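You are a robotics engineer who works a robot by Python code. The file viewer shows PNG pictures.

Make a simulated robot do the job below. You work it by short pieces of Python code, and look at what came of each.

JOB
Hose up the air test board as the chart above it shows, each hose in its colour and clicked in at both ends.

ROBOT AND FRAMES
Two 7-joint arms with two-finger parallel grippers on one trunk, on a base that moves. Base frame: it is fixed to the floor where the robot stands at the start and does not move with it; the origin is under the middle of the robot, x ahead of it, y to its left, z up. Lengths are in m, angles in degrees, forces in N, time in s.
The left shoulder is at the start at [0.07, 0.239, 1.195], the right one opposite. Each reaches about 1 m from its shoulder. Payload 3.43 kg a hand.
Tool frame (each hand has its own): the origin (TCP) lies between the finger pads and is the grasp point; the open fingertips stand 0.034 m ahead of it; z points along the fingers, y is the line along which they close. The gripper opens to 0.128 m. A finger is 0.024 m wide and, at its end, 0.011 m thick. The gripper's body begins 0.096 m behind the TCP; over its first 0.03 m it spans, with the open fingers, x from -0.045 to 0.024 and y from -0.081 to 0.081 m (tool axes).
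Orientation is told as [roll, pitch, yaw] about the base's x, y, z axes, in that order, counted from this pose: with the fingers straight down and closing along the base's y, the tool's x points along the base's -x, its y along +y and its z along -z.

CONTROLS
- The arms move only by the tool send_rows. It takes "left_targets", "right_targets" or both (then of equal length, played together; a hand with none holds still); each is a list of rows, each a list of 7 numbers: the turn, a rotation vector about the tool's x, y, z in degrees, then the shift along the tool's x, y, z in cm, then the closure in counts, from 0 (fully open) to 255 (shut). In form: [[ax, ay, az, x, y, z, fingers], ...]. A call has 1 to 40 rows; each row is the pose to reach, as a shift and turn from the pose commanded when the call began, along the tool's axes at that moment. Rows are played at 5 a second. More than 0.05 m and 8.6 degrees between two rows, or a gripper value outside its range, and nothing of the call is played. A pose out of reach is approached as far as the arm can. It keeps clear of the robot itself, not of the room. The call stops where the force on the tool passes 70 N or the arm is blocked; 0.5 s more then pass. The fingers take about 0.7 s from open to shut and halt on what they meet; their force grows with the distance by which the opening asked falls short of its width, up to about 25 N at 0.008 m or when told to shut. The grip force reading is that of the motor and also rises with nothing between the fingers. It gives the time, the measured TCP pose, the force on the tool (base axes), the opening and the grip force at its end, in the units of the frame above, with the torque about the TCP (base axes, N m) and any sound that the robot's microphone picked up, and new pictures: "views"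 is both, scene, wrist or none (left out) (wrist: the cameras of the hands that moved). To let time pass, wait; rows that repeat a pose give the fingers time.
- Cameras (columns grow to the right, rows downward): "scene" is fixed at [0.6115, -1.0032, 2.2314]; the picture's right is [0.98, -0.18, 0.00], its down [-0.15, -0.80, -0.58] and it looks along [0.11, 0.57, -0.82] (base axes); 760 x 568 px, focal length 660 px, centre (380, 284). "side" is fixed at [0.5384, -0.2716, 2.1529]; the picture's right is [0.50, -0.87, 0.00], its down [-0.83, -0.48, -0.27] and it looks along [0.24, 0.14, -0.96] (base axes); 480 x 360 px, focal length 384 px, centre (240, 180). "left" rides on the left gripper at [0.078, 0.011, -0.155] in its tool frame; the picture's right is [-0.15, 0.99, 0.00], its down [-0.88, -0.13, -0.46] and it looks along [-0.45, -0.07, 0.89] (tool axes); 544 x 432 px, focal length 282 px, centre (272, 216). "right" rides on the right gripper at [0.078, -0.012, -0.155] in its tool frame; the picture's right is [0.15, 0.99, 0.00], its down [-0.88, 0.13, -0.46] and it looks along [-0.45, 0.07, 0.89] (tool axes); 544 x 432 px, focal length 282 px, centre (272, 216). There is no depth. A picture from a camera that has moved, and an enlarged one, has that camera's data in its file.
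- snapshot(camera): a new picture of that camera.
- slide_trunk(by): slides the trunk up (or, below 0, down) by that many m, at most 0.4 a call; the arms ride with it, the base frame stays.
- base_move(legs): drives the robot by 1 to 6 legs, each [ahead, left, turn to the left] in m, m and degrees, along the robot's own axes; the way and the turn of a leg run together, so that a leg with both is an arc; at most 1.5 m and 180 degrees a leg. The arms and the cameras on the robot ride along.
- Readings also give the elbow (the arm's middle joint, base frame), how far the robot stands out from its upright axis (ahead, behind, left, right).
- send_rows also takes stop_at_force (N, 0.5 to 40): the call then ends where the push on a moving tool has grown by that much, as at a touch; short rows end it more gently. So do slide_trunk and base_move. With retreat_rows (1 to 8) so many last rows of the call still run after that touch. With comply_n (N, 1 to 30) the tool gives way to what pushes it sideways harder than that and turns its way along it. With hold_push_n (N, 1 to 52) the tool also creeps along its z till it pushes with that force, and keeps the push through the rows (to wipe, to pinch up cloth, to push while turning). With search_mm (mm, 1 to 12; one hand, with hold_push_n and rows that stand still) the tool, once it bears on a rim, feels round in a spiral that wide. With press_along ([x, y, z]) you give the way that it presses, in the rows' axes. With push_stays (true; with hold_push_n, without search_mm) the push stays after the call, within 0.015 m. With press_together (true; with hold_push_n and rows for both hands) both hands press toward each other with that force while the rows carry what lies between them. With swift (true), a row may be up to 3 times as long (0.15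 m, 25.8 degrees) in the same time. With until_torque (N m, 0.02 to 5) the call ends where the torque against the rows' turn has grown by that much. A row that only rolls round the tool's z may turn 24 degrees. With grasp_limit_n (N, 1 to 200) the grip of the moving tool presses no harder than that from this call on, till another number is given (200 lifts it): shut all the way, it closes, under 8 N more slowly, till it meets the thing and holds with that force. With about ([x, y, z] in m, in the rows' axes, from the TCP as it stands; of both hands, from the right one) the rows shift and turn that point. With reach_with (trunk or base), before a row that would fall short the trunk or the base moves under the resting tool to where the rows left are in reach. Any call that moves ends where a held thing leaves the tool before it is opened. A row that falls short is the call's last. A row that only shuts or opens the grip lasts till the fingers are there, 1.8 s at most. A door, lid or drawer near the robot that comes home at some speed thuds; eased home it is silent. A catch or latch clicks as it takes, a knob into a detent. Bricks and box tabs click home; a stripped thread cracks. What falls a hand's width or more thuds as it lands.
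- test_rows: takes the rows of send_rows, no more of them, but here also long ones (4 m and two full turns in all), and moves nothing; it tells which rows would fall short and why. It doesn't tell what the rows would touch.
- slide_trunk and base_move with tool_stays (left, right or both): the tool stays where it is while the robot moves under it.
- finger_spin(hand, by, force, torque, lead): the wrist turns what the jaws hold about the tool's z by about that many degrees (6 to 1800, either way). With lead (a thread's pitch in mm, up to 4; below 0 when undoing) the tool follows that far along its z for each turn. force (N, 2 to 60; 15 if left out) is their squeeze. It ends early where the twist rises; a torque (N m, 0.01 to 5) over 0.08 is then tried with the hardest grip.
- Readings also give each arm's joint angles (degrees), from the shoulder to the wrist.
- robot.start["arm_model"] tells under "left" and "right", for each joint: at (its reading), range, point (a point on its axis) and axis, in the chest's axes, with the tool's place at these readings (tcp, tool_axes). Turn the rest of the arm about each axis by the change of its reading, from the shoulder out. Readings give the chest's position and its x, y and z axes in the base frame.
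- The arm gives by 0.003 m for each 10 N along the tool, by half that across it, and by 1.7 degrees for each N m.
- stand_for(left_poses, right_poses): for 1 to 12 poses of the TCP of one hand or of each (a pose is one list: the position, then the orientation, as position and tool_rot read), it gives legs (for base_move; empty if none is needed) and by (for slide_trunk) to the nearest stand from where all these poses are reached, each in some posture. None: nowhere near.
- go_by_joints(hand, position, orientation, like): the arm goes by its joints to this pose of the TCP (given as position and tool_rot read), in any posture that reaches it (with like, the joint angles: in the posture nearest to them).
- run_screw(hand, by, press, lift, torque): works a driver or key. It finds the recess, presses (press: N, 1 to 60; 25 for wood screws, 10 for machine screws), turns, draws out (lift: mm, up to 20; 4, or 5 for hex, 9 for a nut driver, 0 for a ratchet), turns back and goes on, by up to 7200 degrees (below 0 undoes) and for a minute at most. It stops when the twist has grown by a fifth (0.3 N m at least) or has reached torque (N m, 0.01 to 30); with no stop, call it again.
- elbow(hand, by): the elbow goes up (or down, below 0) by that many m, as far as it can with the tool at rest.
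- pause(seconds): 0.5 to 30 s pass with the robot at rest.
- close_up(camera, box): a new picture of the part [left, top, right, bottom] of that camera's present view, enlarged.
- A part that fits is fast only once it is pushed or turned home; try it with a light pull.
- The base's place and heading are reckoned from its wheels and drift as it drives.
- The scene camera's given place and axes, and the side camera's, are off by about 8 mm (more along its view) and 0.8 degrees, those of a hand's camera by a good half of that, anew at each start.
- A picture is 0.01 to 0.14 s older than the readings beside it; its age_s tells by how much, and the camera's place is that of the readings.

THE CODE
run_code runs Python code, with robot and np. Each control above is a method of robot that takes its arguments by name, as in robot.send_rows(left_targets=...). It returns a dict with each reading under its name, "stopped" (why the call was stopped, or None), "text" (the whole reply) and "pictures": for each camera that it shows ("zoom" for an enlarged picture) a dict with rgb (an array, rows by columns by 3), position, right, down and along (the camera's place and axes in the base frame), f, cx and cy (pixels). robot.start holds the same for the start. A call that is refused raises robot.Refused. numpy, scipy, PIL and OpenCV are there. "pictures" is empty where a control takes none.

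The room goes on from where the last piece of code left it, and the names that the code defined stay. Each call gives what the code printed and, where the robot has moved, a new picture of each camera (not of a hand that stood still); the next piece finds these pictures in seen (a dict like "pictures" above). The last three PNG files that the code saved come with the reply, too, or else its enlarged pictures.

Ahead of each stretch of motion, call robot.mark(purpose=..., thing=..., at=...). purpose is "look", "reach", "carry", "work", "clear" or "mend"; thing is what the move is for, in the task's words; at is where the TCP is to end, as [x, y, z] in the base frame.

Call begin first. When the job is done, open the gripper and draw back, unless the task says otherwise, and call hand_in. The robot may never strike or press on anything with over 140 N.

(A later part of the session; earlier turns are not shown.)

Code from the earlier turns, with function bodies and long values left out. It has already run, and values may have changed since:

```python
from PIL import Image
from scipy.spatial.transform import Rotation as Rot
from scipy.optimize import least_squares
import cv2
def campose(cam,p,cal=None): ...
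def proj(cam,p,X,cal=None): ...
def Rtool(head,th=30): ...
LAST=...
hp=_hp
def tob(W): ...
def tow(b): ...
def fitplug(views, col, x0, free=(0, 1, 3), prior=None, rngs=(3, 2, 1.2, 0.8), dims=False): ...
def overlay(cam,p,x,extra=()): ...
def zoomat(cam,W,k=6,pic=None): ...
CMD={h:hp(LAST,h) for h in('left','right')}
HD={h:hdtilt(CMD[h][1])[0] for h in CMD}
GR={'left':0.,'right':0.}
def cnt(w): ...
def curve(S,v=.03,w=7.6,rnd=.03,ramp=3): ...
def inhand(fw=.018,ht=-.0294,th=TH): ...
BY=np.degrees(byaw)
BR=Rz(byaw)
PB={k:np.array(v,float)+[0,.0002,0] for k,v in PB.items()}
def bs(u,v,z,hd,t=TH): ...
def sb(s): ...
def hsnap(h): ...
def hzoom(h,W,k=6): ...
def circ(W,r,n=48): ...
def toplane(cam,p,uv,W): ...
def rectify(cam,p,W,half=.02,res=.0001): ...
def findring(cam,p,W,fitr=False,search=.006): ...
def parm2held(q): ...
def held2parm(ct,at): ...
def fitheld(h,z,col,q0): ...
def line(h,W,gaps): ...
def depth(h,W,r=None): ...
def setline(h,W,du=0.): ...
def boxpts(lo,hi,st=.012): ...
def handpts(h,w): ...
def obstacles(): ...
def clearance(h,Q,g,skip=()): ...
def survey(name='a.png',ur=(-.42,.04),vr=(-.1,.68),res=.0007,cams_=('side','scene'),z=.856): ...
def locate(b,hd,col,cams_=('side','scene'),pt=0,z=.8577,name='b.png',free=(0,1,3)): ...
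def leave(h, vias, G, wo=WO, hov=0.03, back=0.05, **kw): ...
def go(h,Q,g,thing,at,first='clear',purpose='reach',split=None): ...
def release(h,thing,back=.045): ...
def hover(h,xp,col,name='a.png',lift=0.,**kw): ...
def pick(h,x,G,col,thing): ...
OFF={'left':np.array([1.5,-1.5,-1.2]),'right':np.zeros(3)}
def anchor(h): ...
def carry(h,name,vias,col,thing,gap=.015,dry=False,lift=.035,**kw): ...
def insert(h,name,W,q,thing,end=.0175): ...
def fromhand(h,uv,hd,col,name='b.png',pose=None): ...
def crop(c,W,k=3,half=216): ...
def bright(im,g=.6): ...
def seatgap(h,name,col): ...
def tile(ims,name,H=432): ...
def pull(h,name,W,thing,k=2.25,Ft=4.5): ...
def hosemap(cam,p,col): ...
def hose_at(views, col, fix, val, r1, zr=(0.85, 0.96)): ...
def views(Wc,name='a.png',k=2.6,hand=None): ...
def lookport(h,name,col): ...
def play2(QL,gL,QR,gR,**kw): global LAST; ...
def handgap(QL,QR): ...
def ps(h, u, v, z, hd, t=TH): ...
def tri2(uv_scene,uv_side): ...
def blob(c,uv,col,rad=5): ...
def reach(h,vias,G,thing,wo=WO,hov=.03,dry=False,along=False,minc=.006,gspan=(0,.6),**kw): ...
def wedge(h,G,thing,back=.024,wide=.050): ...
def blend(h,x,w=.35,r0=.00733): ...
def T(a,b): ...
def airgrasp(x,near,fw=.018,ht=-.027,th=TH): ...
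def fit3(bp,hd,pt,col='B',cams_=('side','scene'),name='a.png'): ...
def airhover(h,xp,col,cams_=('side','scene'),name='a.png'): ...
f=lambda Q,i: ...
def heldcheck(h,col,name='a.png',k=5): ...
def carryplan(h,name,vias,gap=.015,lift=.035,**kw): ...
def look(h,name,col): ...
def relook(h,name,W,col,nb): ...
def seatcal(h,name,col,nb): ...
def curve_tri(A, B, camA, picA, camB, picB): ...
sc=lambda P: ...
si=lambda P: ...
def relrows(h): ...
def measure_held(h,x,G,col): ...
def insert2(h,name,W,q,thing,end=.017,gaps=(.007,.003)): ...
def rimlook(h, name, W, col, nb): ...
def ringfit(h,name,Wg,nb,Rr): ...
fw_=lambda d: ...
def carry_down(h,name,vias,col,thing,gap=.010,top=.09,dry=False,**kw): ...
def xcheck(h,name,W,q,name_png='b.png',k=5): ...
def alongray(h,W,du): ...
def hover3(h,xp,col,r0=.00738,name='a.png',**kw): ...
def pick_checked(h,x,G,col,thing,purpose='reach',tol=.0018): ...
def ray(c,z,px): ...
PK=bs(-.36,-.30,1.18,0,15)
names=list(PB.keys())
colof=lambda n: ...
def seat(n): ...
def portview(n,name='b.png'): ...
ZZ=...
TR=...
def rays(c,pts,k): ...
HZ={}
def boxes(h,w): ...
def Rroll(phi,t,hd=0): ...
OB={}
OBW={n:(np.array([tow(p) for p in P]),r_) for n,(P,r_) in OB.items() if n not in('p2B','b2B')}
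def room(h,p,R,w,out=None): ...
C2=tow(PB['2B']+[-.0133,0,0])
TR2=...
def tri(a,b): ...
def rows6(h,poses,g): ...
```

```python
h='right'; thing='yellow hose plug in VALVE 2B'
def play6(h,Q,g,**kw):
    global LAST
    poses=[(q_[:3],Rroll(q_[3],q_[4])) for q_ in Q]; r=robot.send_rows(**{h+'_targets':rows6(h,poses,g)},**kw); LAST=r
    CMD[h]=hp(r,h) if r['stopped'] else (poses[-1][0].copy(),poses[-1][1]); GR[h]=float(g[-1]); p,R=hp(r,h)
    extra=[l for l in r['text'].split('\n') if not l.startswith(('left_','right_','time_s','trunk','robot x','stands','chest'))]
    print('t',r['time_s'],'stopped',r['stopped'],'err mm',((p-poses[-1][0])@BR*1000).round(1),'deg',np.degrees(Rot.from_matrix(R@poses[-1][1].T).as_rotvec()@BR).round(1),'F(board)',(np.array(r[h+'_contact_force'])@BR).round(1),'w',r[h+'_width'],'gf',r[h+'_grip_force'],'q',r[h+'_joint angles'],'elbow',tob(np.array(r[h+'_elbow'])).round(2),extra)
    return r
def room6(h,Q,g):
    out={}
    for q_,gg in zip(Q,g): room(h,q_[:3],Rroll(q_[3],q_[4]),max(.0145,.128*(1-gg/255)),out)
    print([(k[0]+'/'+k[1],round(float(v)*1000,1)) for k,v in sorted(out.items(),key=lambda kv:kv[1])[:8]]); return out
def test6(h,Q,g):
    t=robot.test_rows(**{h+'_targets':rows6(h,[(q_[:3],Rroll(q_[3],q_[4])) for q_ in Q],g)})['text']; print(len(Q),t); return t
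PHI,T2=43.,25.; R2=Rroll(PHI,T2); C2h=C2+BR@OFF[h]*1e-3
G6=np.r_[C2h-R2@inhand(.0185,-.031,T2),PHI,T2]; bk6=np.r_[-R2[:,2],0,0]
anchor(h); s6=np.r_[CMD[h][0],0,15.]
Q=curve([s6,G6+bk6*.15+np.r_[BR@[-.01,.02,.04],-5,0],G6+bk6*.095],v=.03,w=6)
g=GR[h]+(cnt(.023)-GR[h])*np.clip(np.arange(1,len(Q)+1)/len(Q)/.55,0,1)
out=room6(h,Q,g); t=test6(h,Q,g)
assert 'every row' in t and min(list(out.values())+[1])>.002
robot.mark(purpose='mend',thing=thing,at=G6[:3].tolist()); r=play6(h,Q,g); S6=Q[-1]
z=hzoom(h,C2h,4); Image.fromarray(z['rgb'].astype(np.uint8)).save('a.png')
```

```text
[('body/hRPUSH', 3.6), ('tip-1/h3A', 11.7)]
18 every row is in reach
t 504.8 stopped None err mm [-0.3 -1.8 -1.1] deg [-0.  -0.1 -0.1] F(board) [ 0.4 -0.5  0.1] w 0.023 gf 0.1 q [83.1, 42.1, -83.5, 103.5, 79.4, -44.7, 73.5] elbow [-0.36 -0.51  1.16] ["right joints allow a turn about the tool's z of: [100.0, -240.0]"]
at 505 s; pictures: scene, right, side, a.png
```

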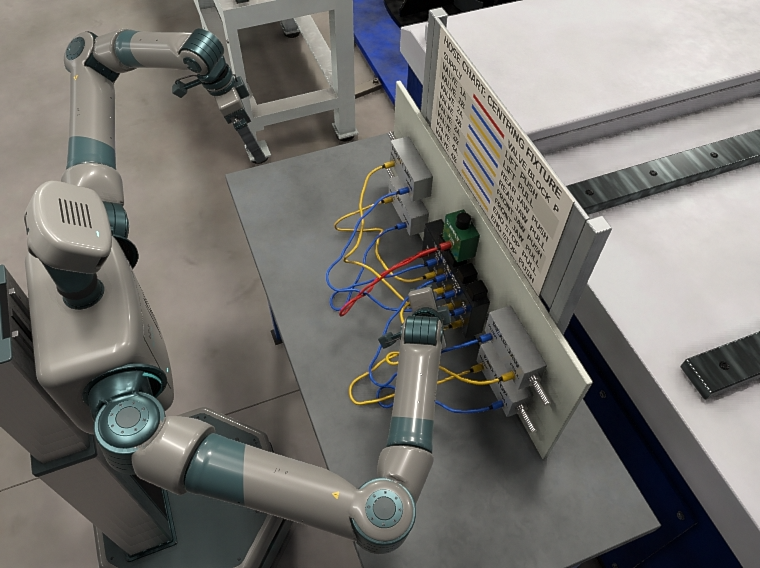

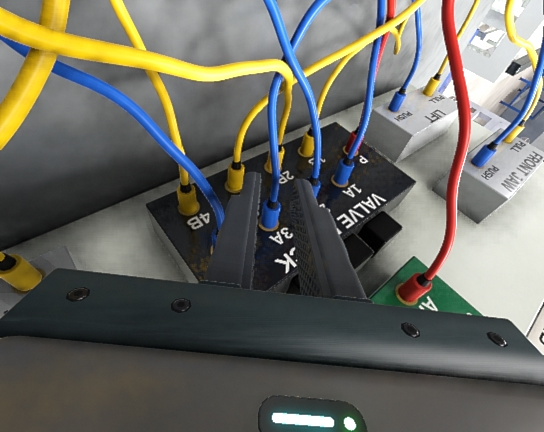

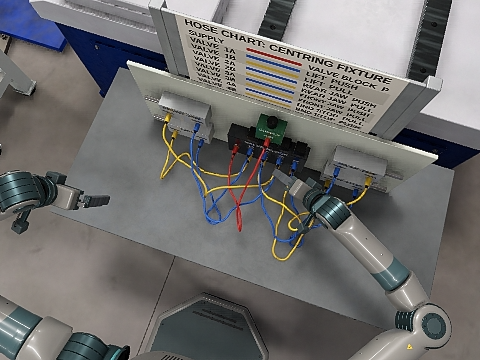

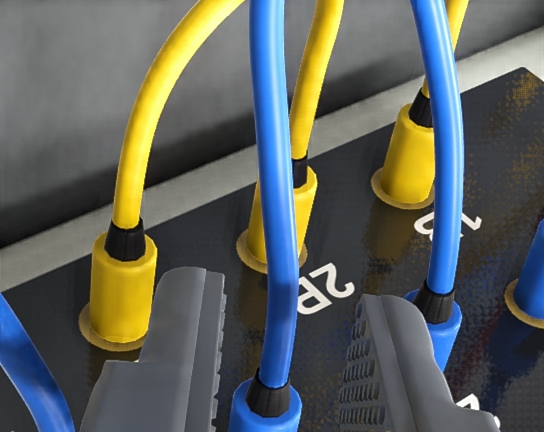

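```python
def boardoff(h,ns,pri):
    obs=[]; ims=[]
    for n in ns:
        x0=np.array([*(tow(PB[n]+[-.0124 if n!='2B' else -.0138,0,0])+BR@pri*1e-3),BY,0.]); z=hzoom(h,x0[:3])
        try: xx,i=fitplug([(h,z,1)],colof(n),x0,free=(0,1,2),rngs=(7,4,2,1.2))
        except Exception as e: print(n,'fail'); continue
        print(n,((xx[:3]-x0[:3])@BR*1000+pri).round(1),i); ims.append(overlay(h,z,xx))
        if i['med']<.15 and i['n'][0]>35: obs.append((x0[:3]-BR@pri*1e-3,xx[:3],campose(h,z)[0]))
    def f(d):
        r=[]
        for a,b,o in obs:
            v=(b-o)/np.linalg.norm(b-o); e=(a+BR@d*1e-3-b)*1000; r+=list((e-v*(e@v))/.3)+[(e@v)/2.5]
        return np.r_[r,(d-pri)/3]
    o_=least_squares(f,pri,loss='soft_l1'); print('offset',o_.x.round(2)); tile(ims,'a.png',300); return o_.x
pri=OFF[h]+(CMD[h][0]-hp(LAST,h)[0])@BR*1000; print(pri)
d=boardoff(h,['3B','4B','3A','1A','2B'],pri)
```

```text
[1.6525 0.8888 1.141 ]
3B [-1.1  0.3  1.6] {'n': [67], 'med': 0.11350169310002234}
4B [0.1 0.2 1. ] {'n': [66], 'med': 0.09349359552173847}
3A [-0.8 -0.4  1.2] {'n': [66], 'med': 0.11006200345679558}
1A [-2.1 -1.9  1.2] {'n': [67], 'med': 0.19411724821968368}
2B [-1.9 -1.4  2.7] {'n': [55], 'med': 0.05900030329590204}
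offset [-0.21  0.17  1.12]
at 505 s; pictures: a.png
```

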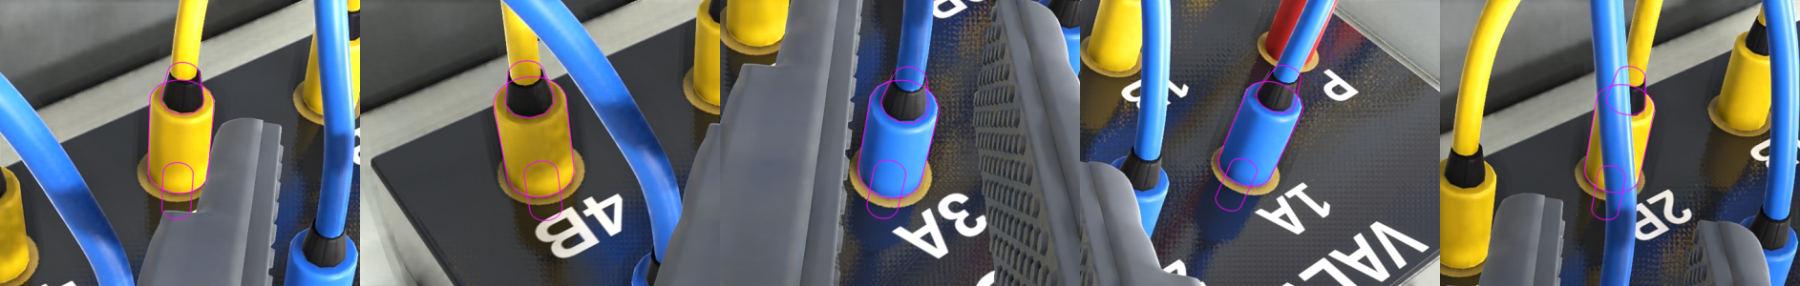

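```python
C2h=tow(PB['2B']+[-.0138,0,0])+BR@d*1e-3
G6=np.r_[C2h-R2@inhand(.018,-.031,T2),PHI,T2]
Q=curve([S6,G6+bk6*.014],v=.015,ramp=2); g=np.full(len(Q),GR[h])
robot.mark(purpose='mend',thing=thing,at=G6[:3].tolist()); r=play6(h,Q,g,stop_at_force=8); S6=Q[-1]
z=hzoom(h,C2h,4); Image.fromarray(z['rgb'].astype(np.uint8)).save('b.png')
d2=boardoff(h,['3B','1B','2B'],d)
```

```text
t 508.5 stopped None err mm [ 1.4  0.7 -1.7] deg [-0.1  0.   0.1] F(board) [ 0.4  0.5 -0.3] w 0.023 gf 0.1 q [80.1, 33.6, -85.9, 94.5, 75.7, -41.0, 73.4] elbow [-0.34 -0.45  1.13] ["right joints allow a turn about the tool's z of: [110.0, -250.0]"]
3B [ 70.   27.7 -47.1] {'n': [40], 'med': 0.16321331355756297}
1B [ 0.1 -1.2  2.8] {'n': [66], 'med': 0.04179823118751951}
2B [-0.9 -1.9  3.6] {'n': [46], 'med': 0.08282831717825452}
offset [ 0.19 -1.14  2.84]
at 508 s; pictures: scene, right, side, b.png, a.png
```

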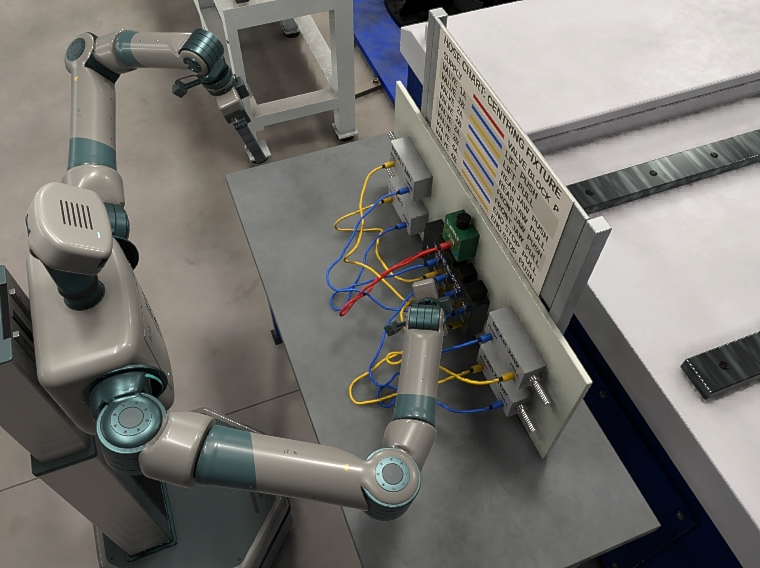

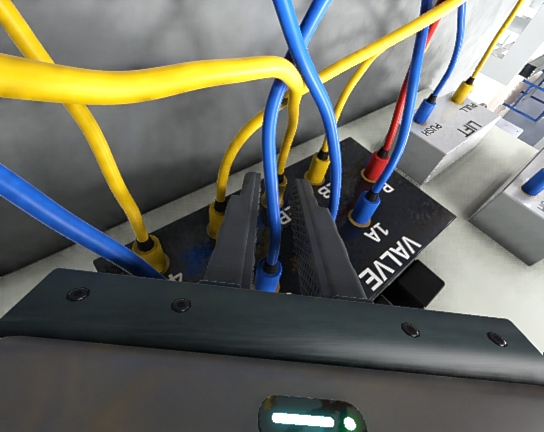

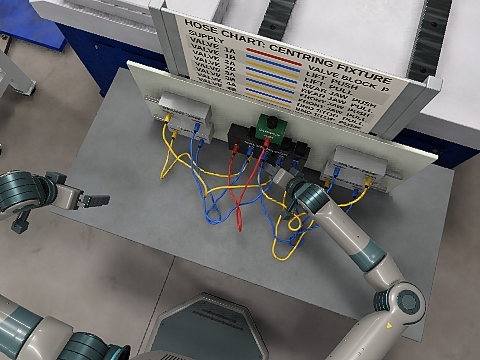

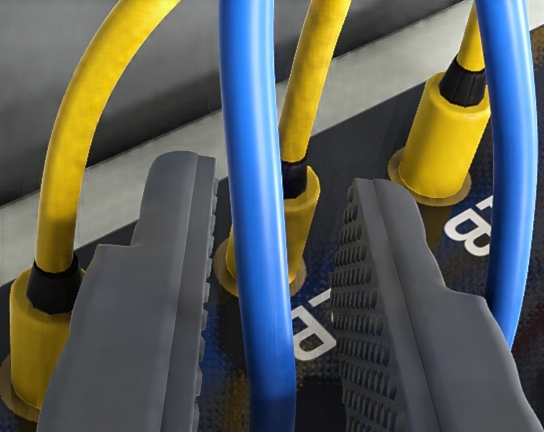

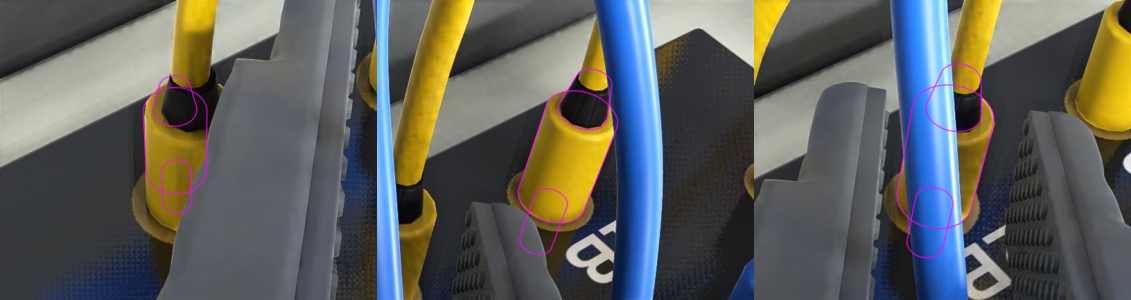

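```python
C2h=tow(PB['2B']+[-.0138,0,0])+BR@d2*1e-3
G6=np.r_[C2h-R2@inhand(.0175,-.0305,T2),PHI,T2]
Q=curve([S6,G6],v=.008,ramp=1); g=np.full(len(Q),GR[h])
robot.mark(purpose='mend',thing=thing,at=G6[:3].tolist()); r=play6(h,Q,g,stop_at_force=8); S6=Q[-1]
if not r['stopped']:
    r=play6(h,G6[None],[255.]); p_before=hp(r,h)[0]
z=hzoom(h,C2h,5); Image.fromarray(z['rgb'].astype(np.uint8)).save('b.png'); portview('2B','a.png')
```

```text
t 509.6 stopped None err mm [ 1.9 -1.2 -2. ] deg [-0.1  0.  -0. ] F(board) [-0.2 -0.7  0.2] w 0.023 gf 0.0 q [79.5, 32.3, -85.9, 92.5, 75.8, -40.5, 72.5] elbow [-0.33 -0.44  1.12] ["right joints allow a turn about the tool's z of: [110.0, -250.0]"]
t 510.1 stopped None err mm [ 1.8 -1.1 -2.1] deg [-0.2  0.2  0. ] F(board) [-0.5 -0.7  0.9] w 0.0135 gf 25.2 q [79.6, 32.2, -86.0, 92.5, 75.8, -40.6, 72.6] elbow [-0.33 -0.45  1.12] ["right joints allow a turn about the tool's z of: [110.0, -250.0]"]
at 510 s; pictures: scene, right, side, b.png, a.png
```

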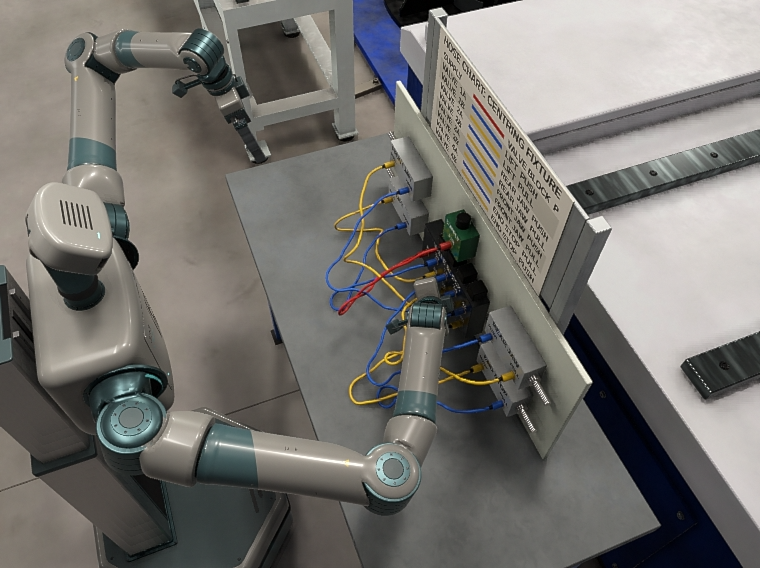

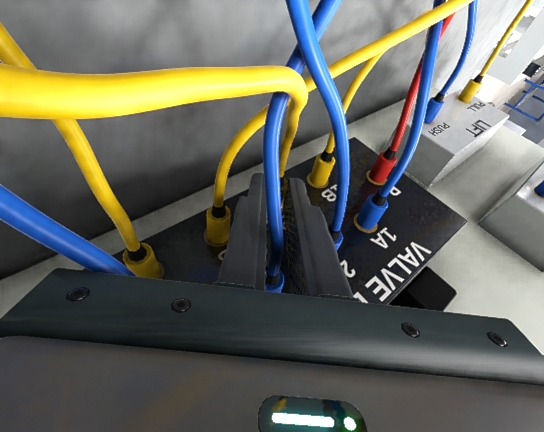

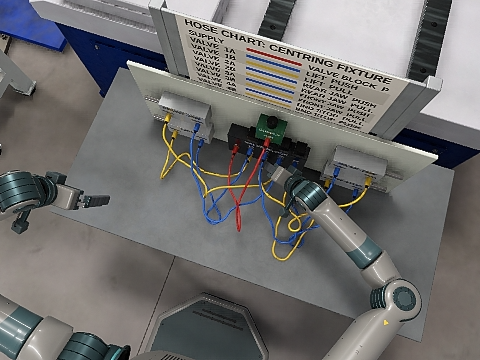

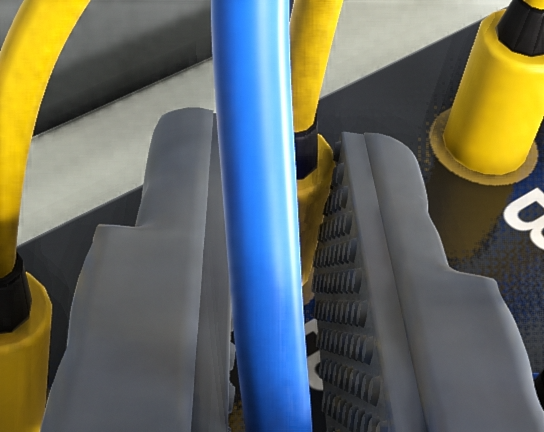

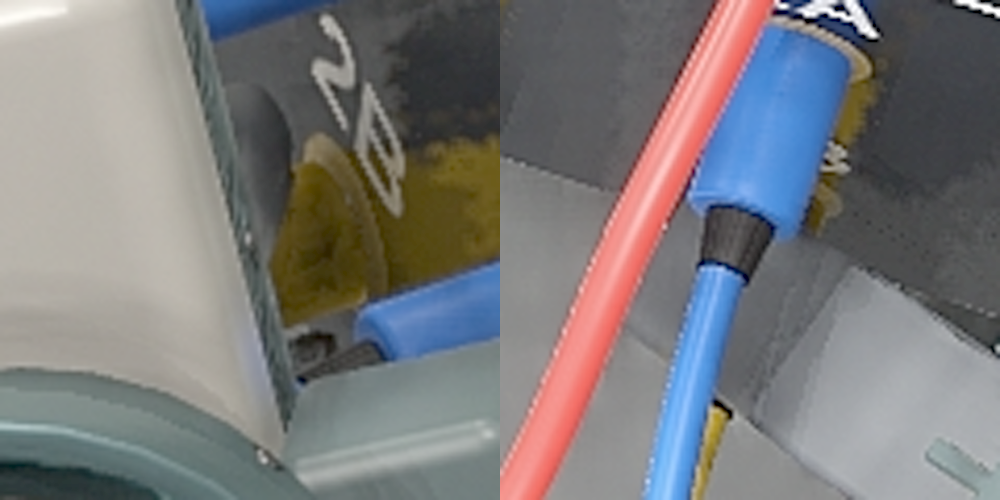

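```python
du=lambda d_:G6+np.r_[BR[:,0]*d_,0,0]
Qp=np.array([du(d_) for d_ in(.002,.004,.006,.0075,.0075)])
robot.mark(purpose='mend',thing=thing,at=du(.0014)[:3].tolist())
r=play6(h,Qp,np.full(len(Qp),255),stop_at_force=22); p_home=hp(r,h)[0]; print('advanced mm',(p_home-p_before)@BR*1000)
portview('2B','a.png')
```

```text
t 511.4 stopped None err mm [-4.7 -0.8 -0.6] deg [-0.3  0.8  0.3] F(board) [-11.5  -2.3  -0.5] w 0.0134 gf 25.1 q [79.7, 31.7, -85.8, 91.0, 78.1, -41.2, 70.4] elbow [-0.33 -0.44  1.13] ["right joints allow a turn about the tool's z of: [110.0, -240.0]"]
advanced mm [1.0772 0.2993 1.5   ]
at 511 s; pictures: scene, side, a.png
```

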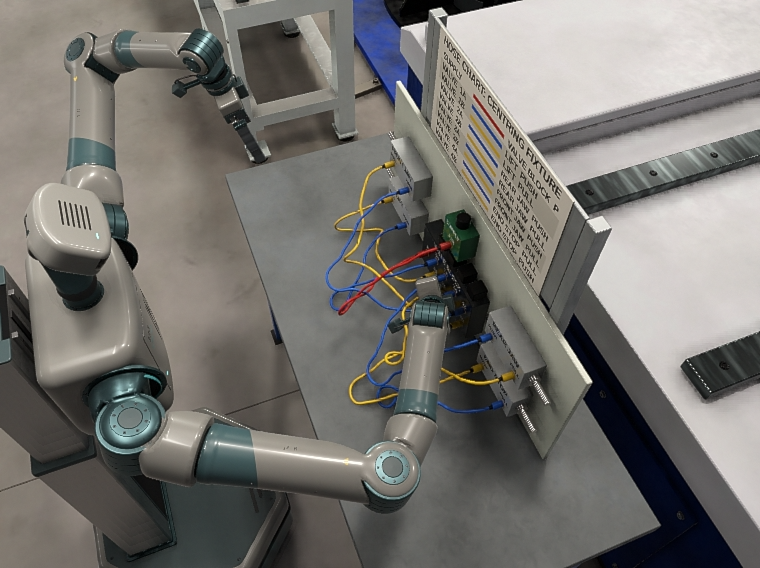

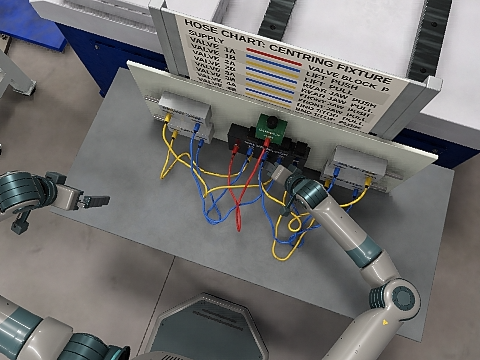

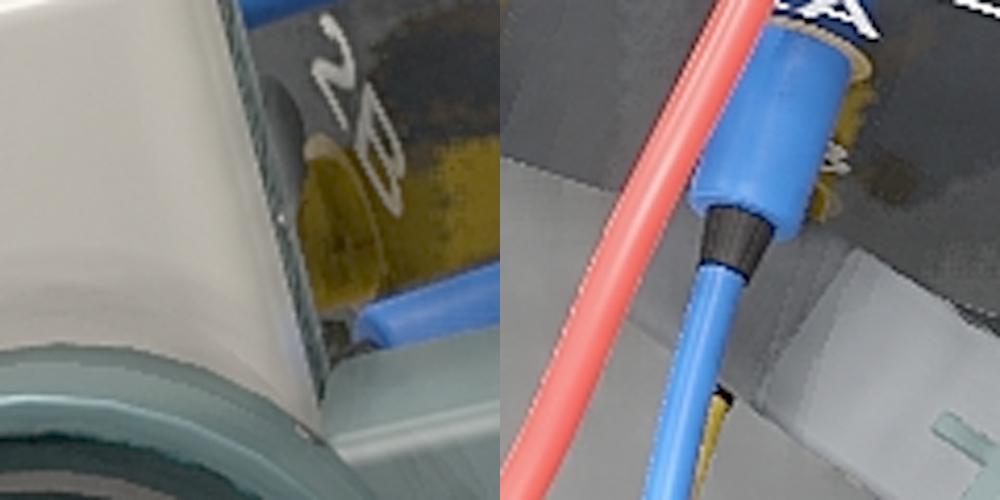

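```python
Qp=np.array([du(d_) for d_ in(.003,-.0003,-.0003,-.0003)])
robot.mark(purpose='work',thing='light pull: '+thing,at=Qp[-1,:3].tolist())
r=play6(h,Qp,np.full(len(Qp),255)); print('moved',(hp(r,h)[0]-p_home)@BR*1000, r.get(h+'_mean force'))
portview('2B','a.png')
```

```text
t 512.3 stopped None err mm [ 3.1 -0.4 -1.6] deg [-0.2 -0.  -0.3] F(board) [ 3.3  0.8 -1. ] w 0.0134 gf 25.3 q [79.4, 32.2, -85.7, 92.6, 75.3, -40.8, 72.9] elbow [-0.33 -0.45  1.12] ["right joints allow a turn about the tool's z of: [110.0, -250.0]"]
moved [-0.0216  0.4117 -1.    ] [2.72, 0.35, -0.19]
at 512 s; pictures: scene, side, a.png
```

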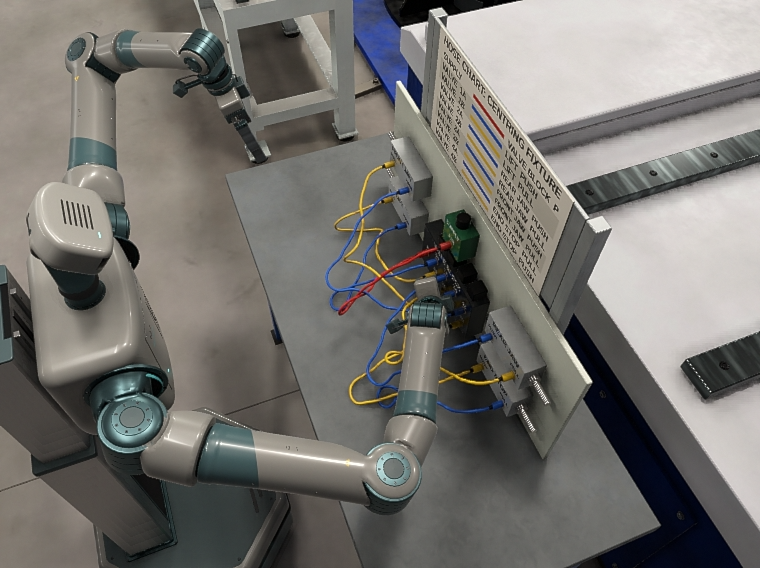

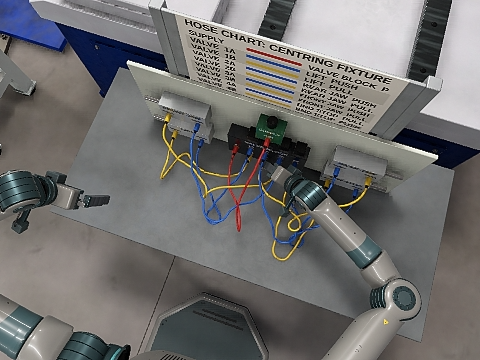

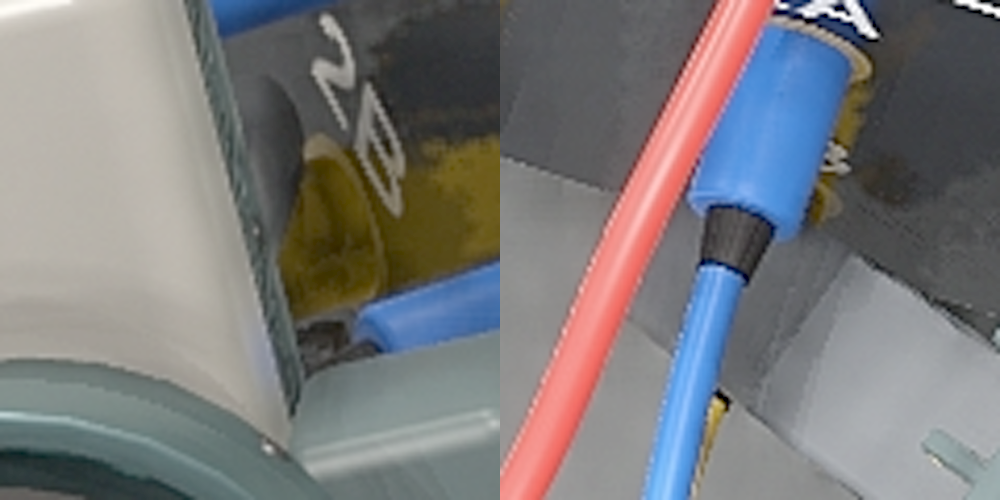

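```python
s6=du(-.0003); PK6=np.r_[PK[:3],0,15.]
robot.mark(purpose='clear',thing=thing,at=PK[:3].tolist())
Qa=curve([s6,s6+bk6*.105,s6+bk6*.15+np.r_[BR@[-.01,.02,.04],-5,0],PK6],v=.025,w=6,rnd=.02)
Q=np.vstack([s6,Qa]); n=len(Q); g=cnt(.023)*(1-np.clip((np.arange(n)/(n-1)-.65)/.3,0,1))
out=room6(h,Q[2:],g[2:]); t=test6(h,Q,g); assert 'every row' in t
r=play6(h,Q,g); HD[h]=BY
for n in names: seat(n)
ts=[]
for n in names:
    Wn=tow(PB[n]); zz=zoomat('scene',Wn-BR[:,0]*.01); u=proj('scene',zz,Wn-BR[:,0]*.01).astype(int)
    im=np.pad(zz['rgb'].astype(np.uint8),((60,60),(60,60),(0,0)))[u[1]:u[1]+120,u[0]:u[0]+120]
    im=bright(cv2.resize(im,(270,270),interpolation=cv2.INTER_CUBIC)).copy(); cv2.putText(im,n,(5,22),cv2.FONT_HERSHEY_SIMPLEX,.7,(255,0,255),2); ts.append(im)
Image.fromarray(np.vstack([np.hstack(ts[i*6:i*6+6]) for i in range(3)])).save('a.png')
zs2=robot.close_up(camera='scene',box=[300,140,560,430])['pictures']['zoom']
im=Image.fromarray(bright(zs2['rgb'].astype(np.uint8))); im.resize((im.width*2,im.height*2),Image.LANCZOS).save('b.png')
```

```text
[('fin-1/h3A', 3.5), ('tip-1/h3A', 3.7), ('body/hRPUSH', 5.4), ('tip1/p2A', 5.8), ('fin-1/b3A', 6.7), ('fin1/h2A', 6.9), ('tip1/h2A', 7.0), ('tip-1/b3A', 7.1)]
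25 every row is in reach
t 518.5 stopped None err mm [ 1.1 -1.3 -0.3] deg [-0.1  0.2  0. ] F(board) [-0.3 -0.3  0. ] w 0.1281 gf 0.1 q [120.2, 62.9, -80.2, 135.2, 111.8, -101.2, 75.1] elbow [-0.51 -0.61  1.3 ] ["right joints allow a turn about the tool's z of: [100.0, -250.0]"]
P [-11.9   0.3  -0.7] 0.5 0.3 {'n': [65, 68], 'med': 0.12825564529399114}
AIR [-11.3   0.3  -0.4] 0.0 1.3 {'n': [63, 68], 'med': 0.09292949284737298}
1A [-12.2   0.3  -1. ] -0.1 1.4 {'n': [68, 68], 'med': 0.041988226246058184}
1B [-11.6   0.7  -0.9] -0.7 -0.1 {'n': [65, 33], 'med': 0.073919793341721}
2A [-12.    0.2  -0.5] -0.1 0.4 {'n': [68, 57], 'med': 0.06553293473200492}
2B [-11.8   0.1  -0.3] -0.0 -0.9 {'n': [65, 45], 'med': 0.12571301801328102}
3A [-11.9   0.2  -0.6] -0.1 1.3 {'n': [68, 68], 'med': 0.10761470329553734}
3B [-11.9   0.9  -0.8] -1.7 -0.6 {'n': [64, 44], 'med': 0.09263095328604763}
4A [-11.9  -0.2  -0.4] 1.1 -1.1 {'n': [68, 68], 'med': 0.12540871885663693}
4B [-12.   -0.2  -0.4] 1.6 -1.8 {'n': [63, 49], 'med': 0.08100905510683419}
LPUSH [-12.    0.3  -0.6] 0.8 -0.5 {'n': [68, 68], 'med': 0.08689414504180035}
LPULL [-11.7   0.    0.5] 0.7 0.3 {'n': [66, 66], 'med': 0.1568633139359946}
FPUSH [-11.5   0.4  -0.7] 0.8 -0.3 {'n': [67, 68], 'med': 0.11097219079104803}
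FPULL [-11.3   0.4  -0.9] 1.2 0.9 {'n': [65, 66], 'med': 0.13304431485838736}
RPUSH [-11.5   0.3  -0.2] -0.8 -0.7 {'n': [68, 68], 'med': 0.09663013009161872}
RPULL [-11.3   0.4  -0.4] -1.4 0.9 {'n': [63, 66], 'med': 0.13583298889501172}
EPUSH [-11.7  -0.2  -0.2] 0.9 -0.6 {'n': [64, 64], 'med': 0.08719156501064719}
EPULL [-12.2   0.2  -0.1] -0.5 0.3 {'n': [67, 67], 'med': 0.0852366024866409}
at 519 s; pictures: scene, right, side, a.png, b.png
```

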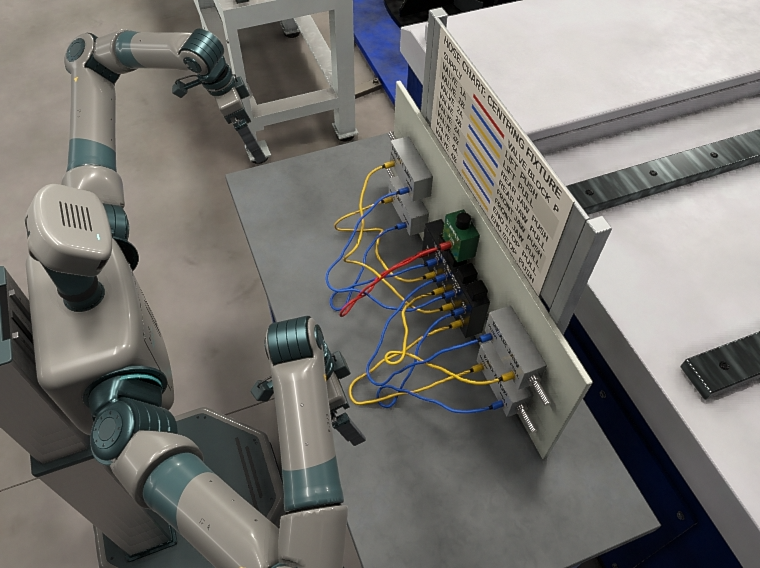

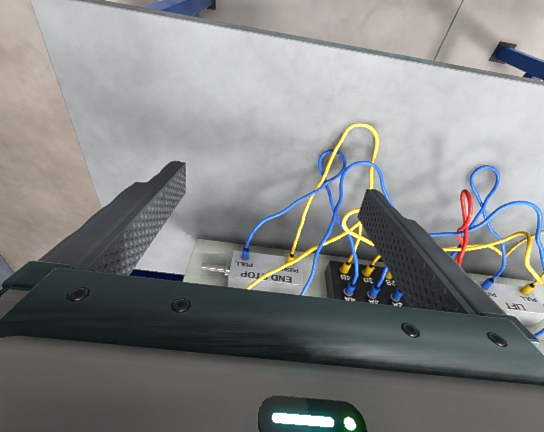

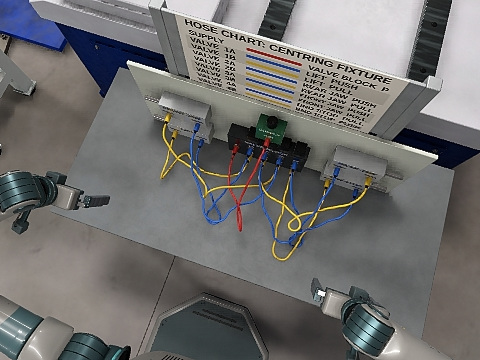

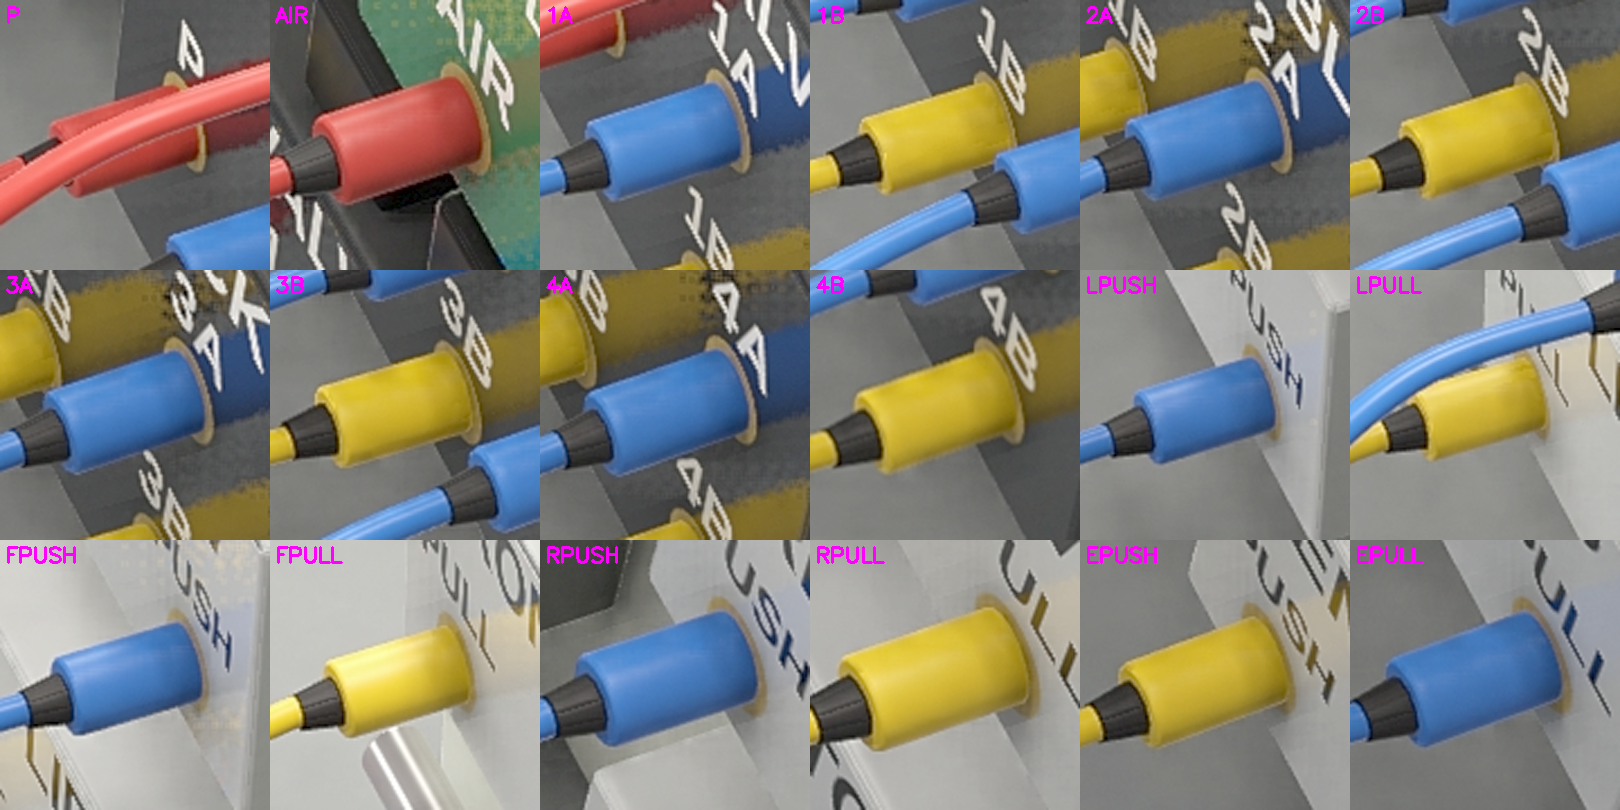

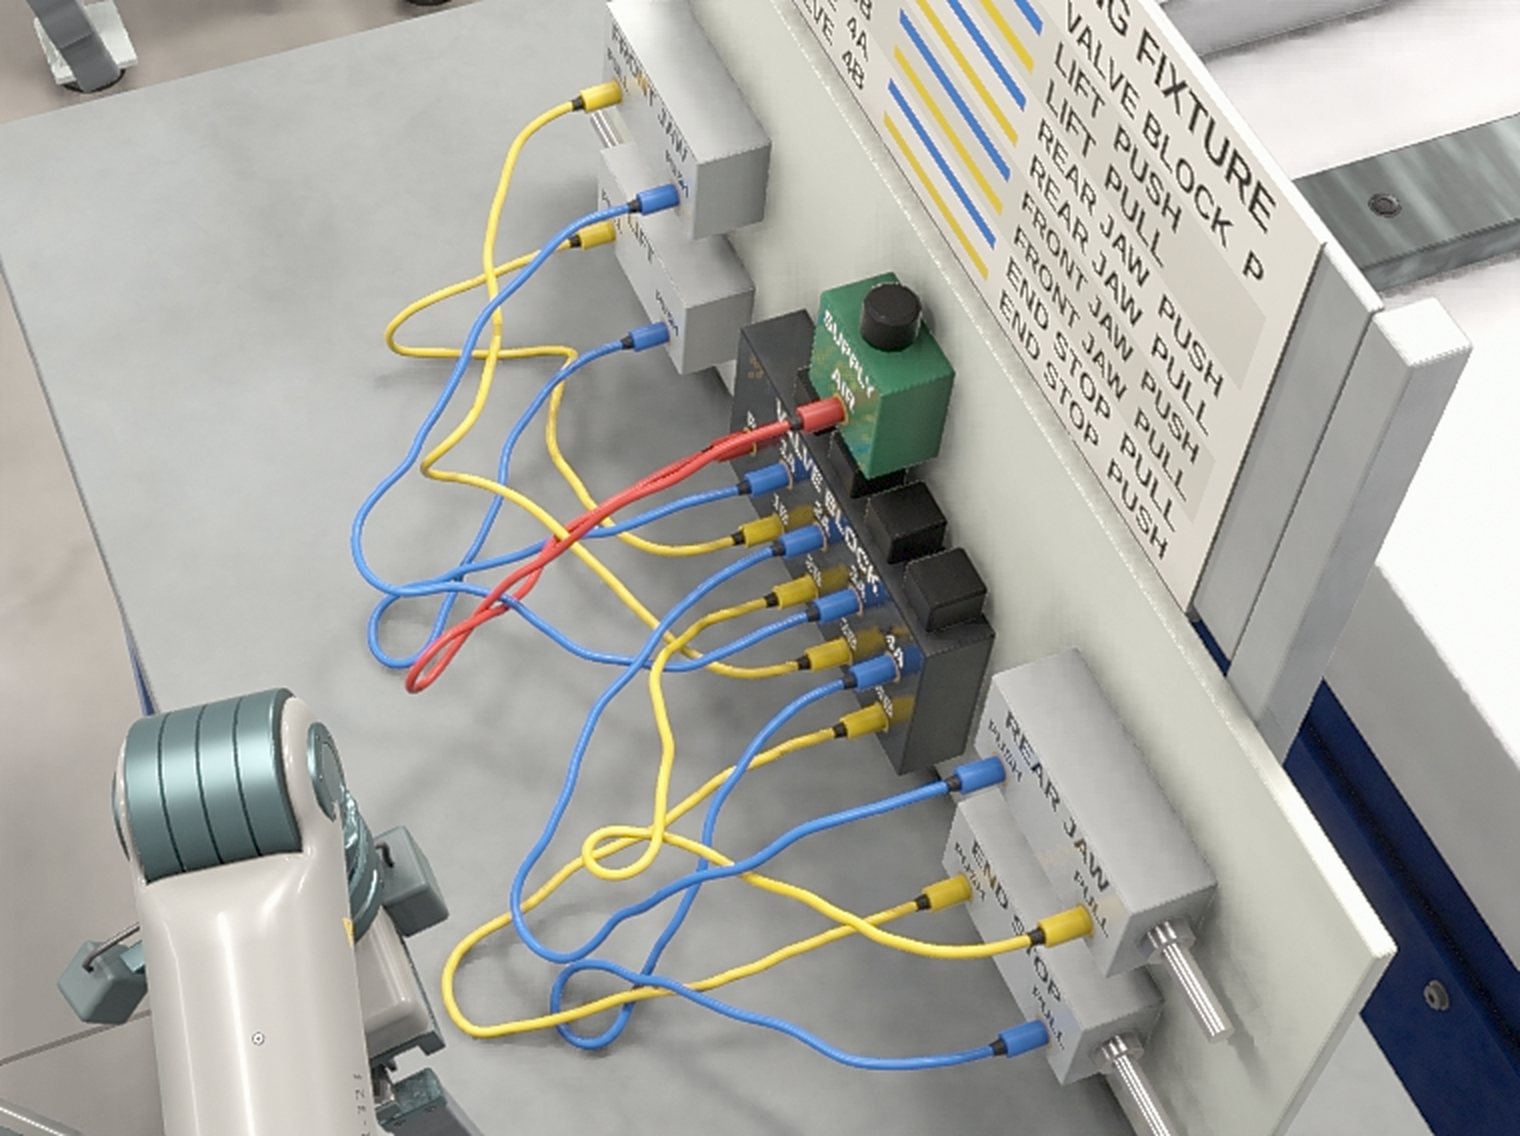

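Request:
hand_in()

```text
Handed in.
```

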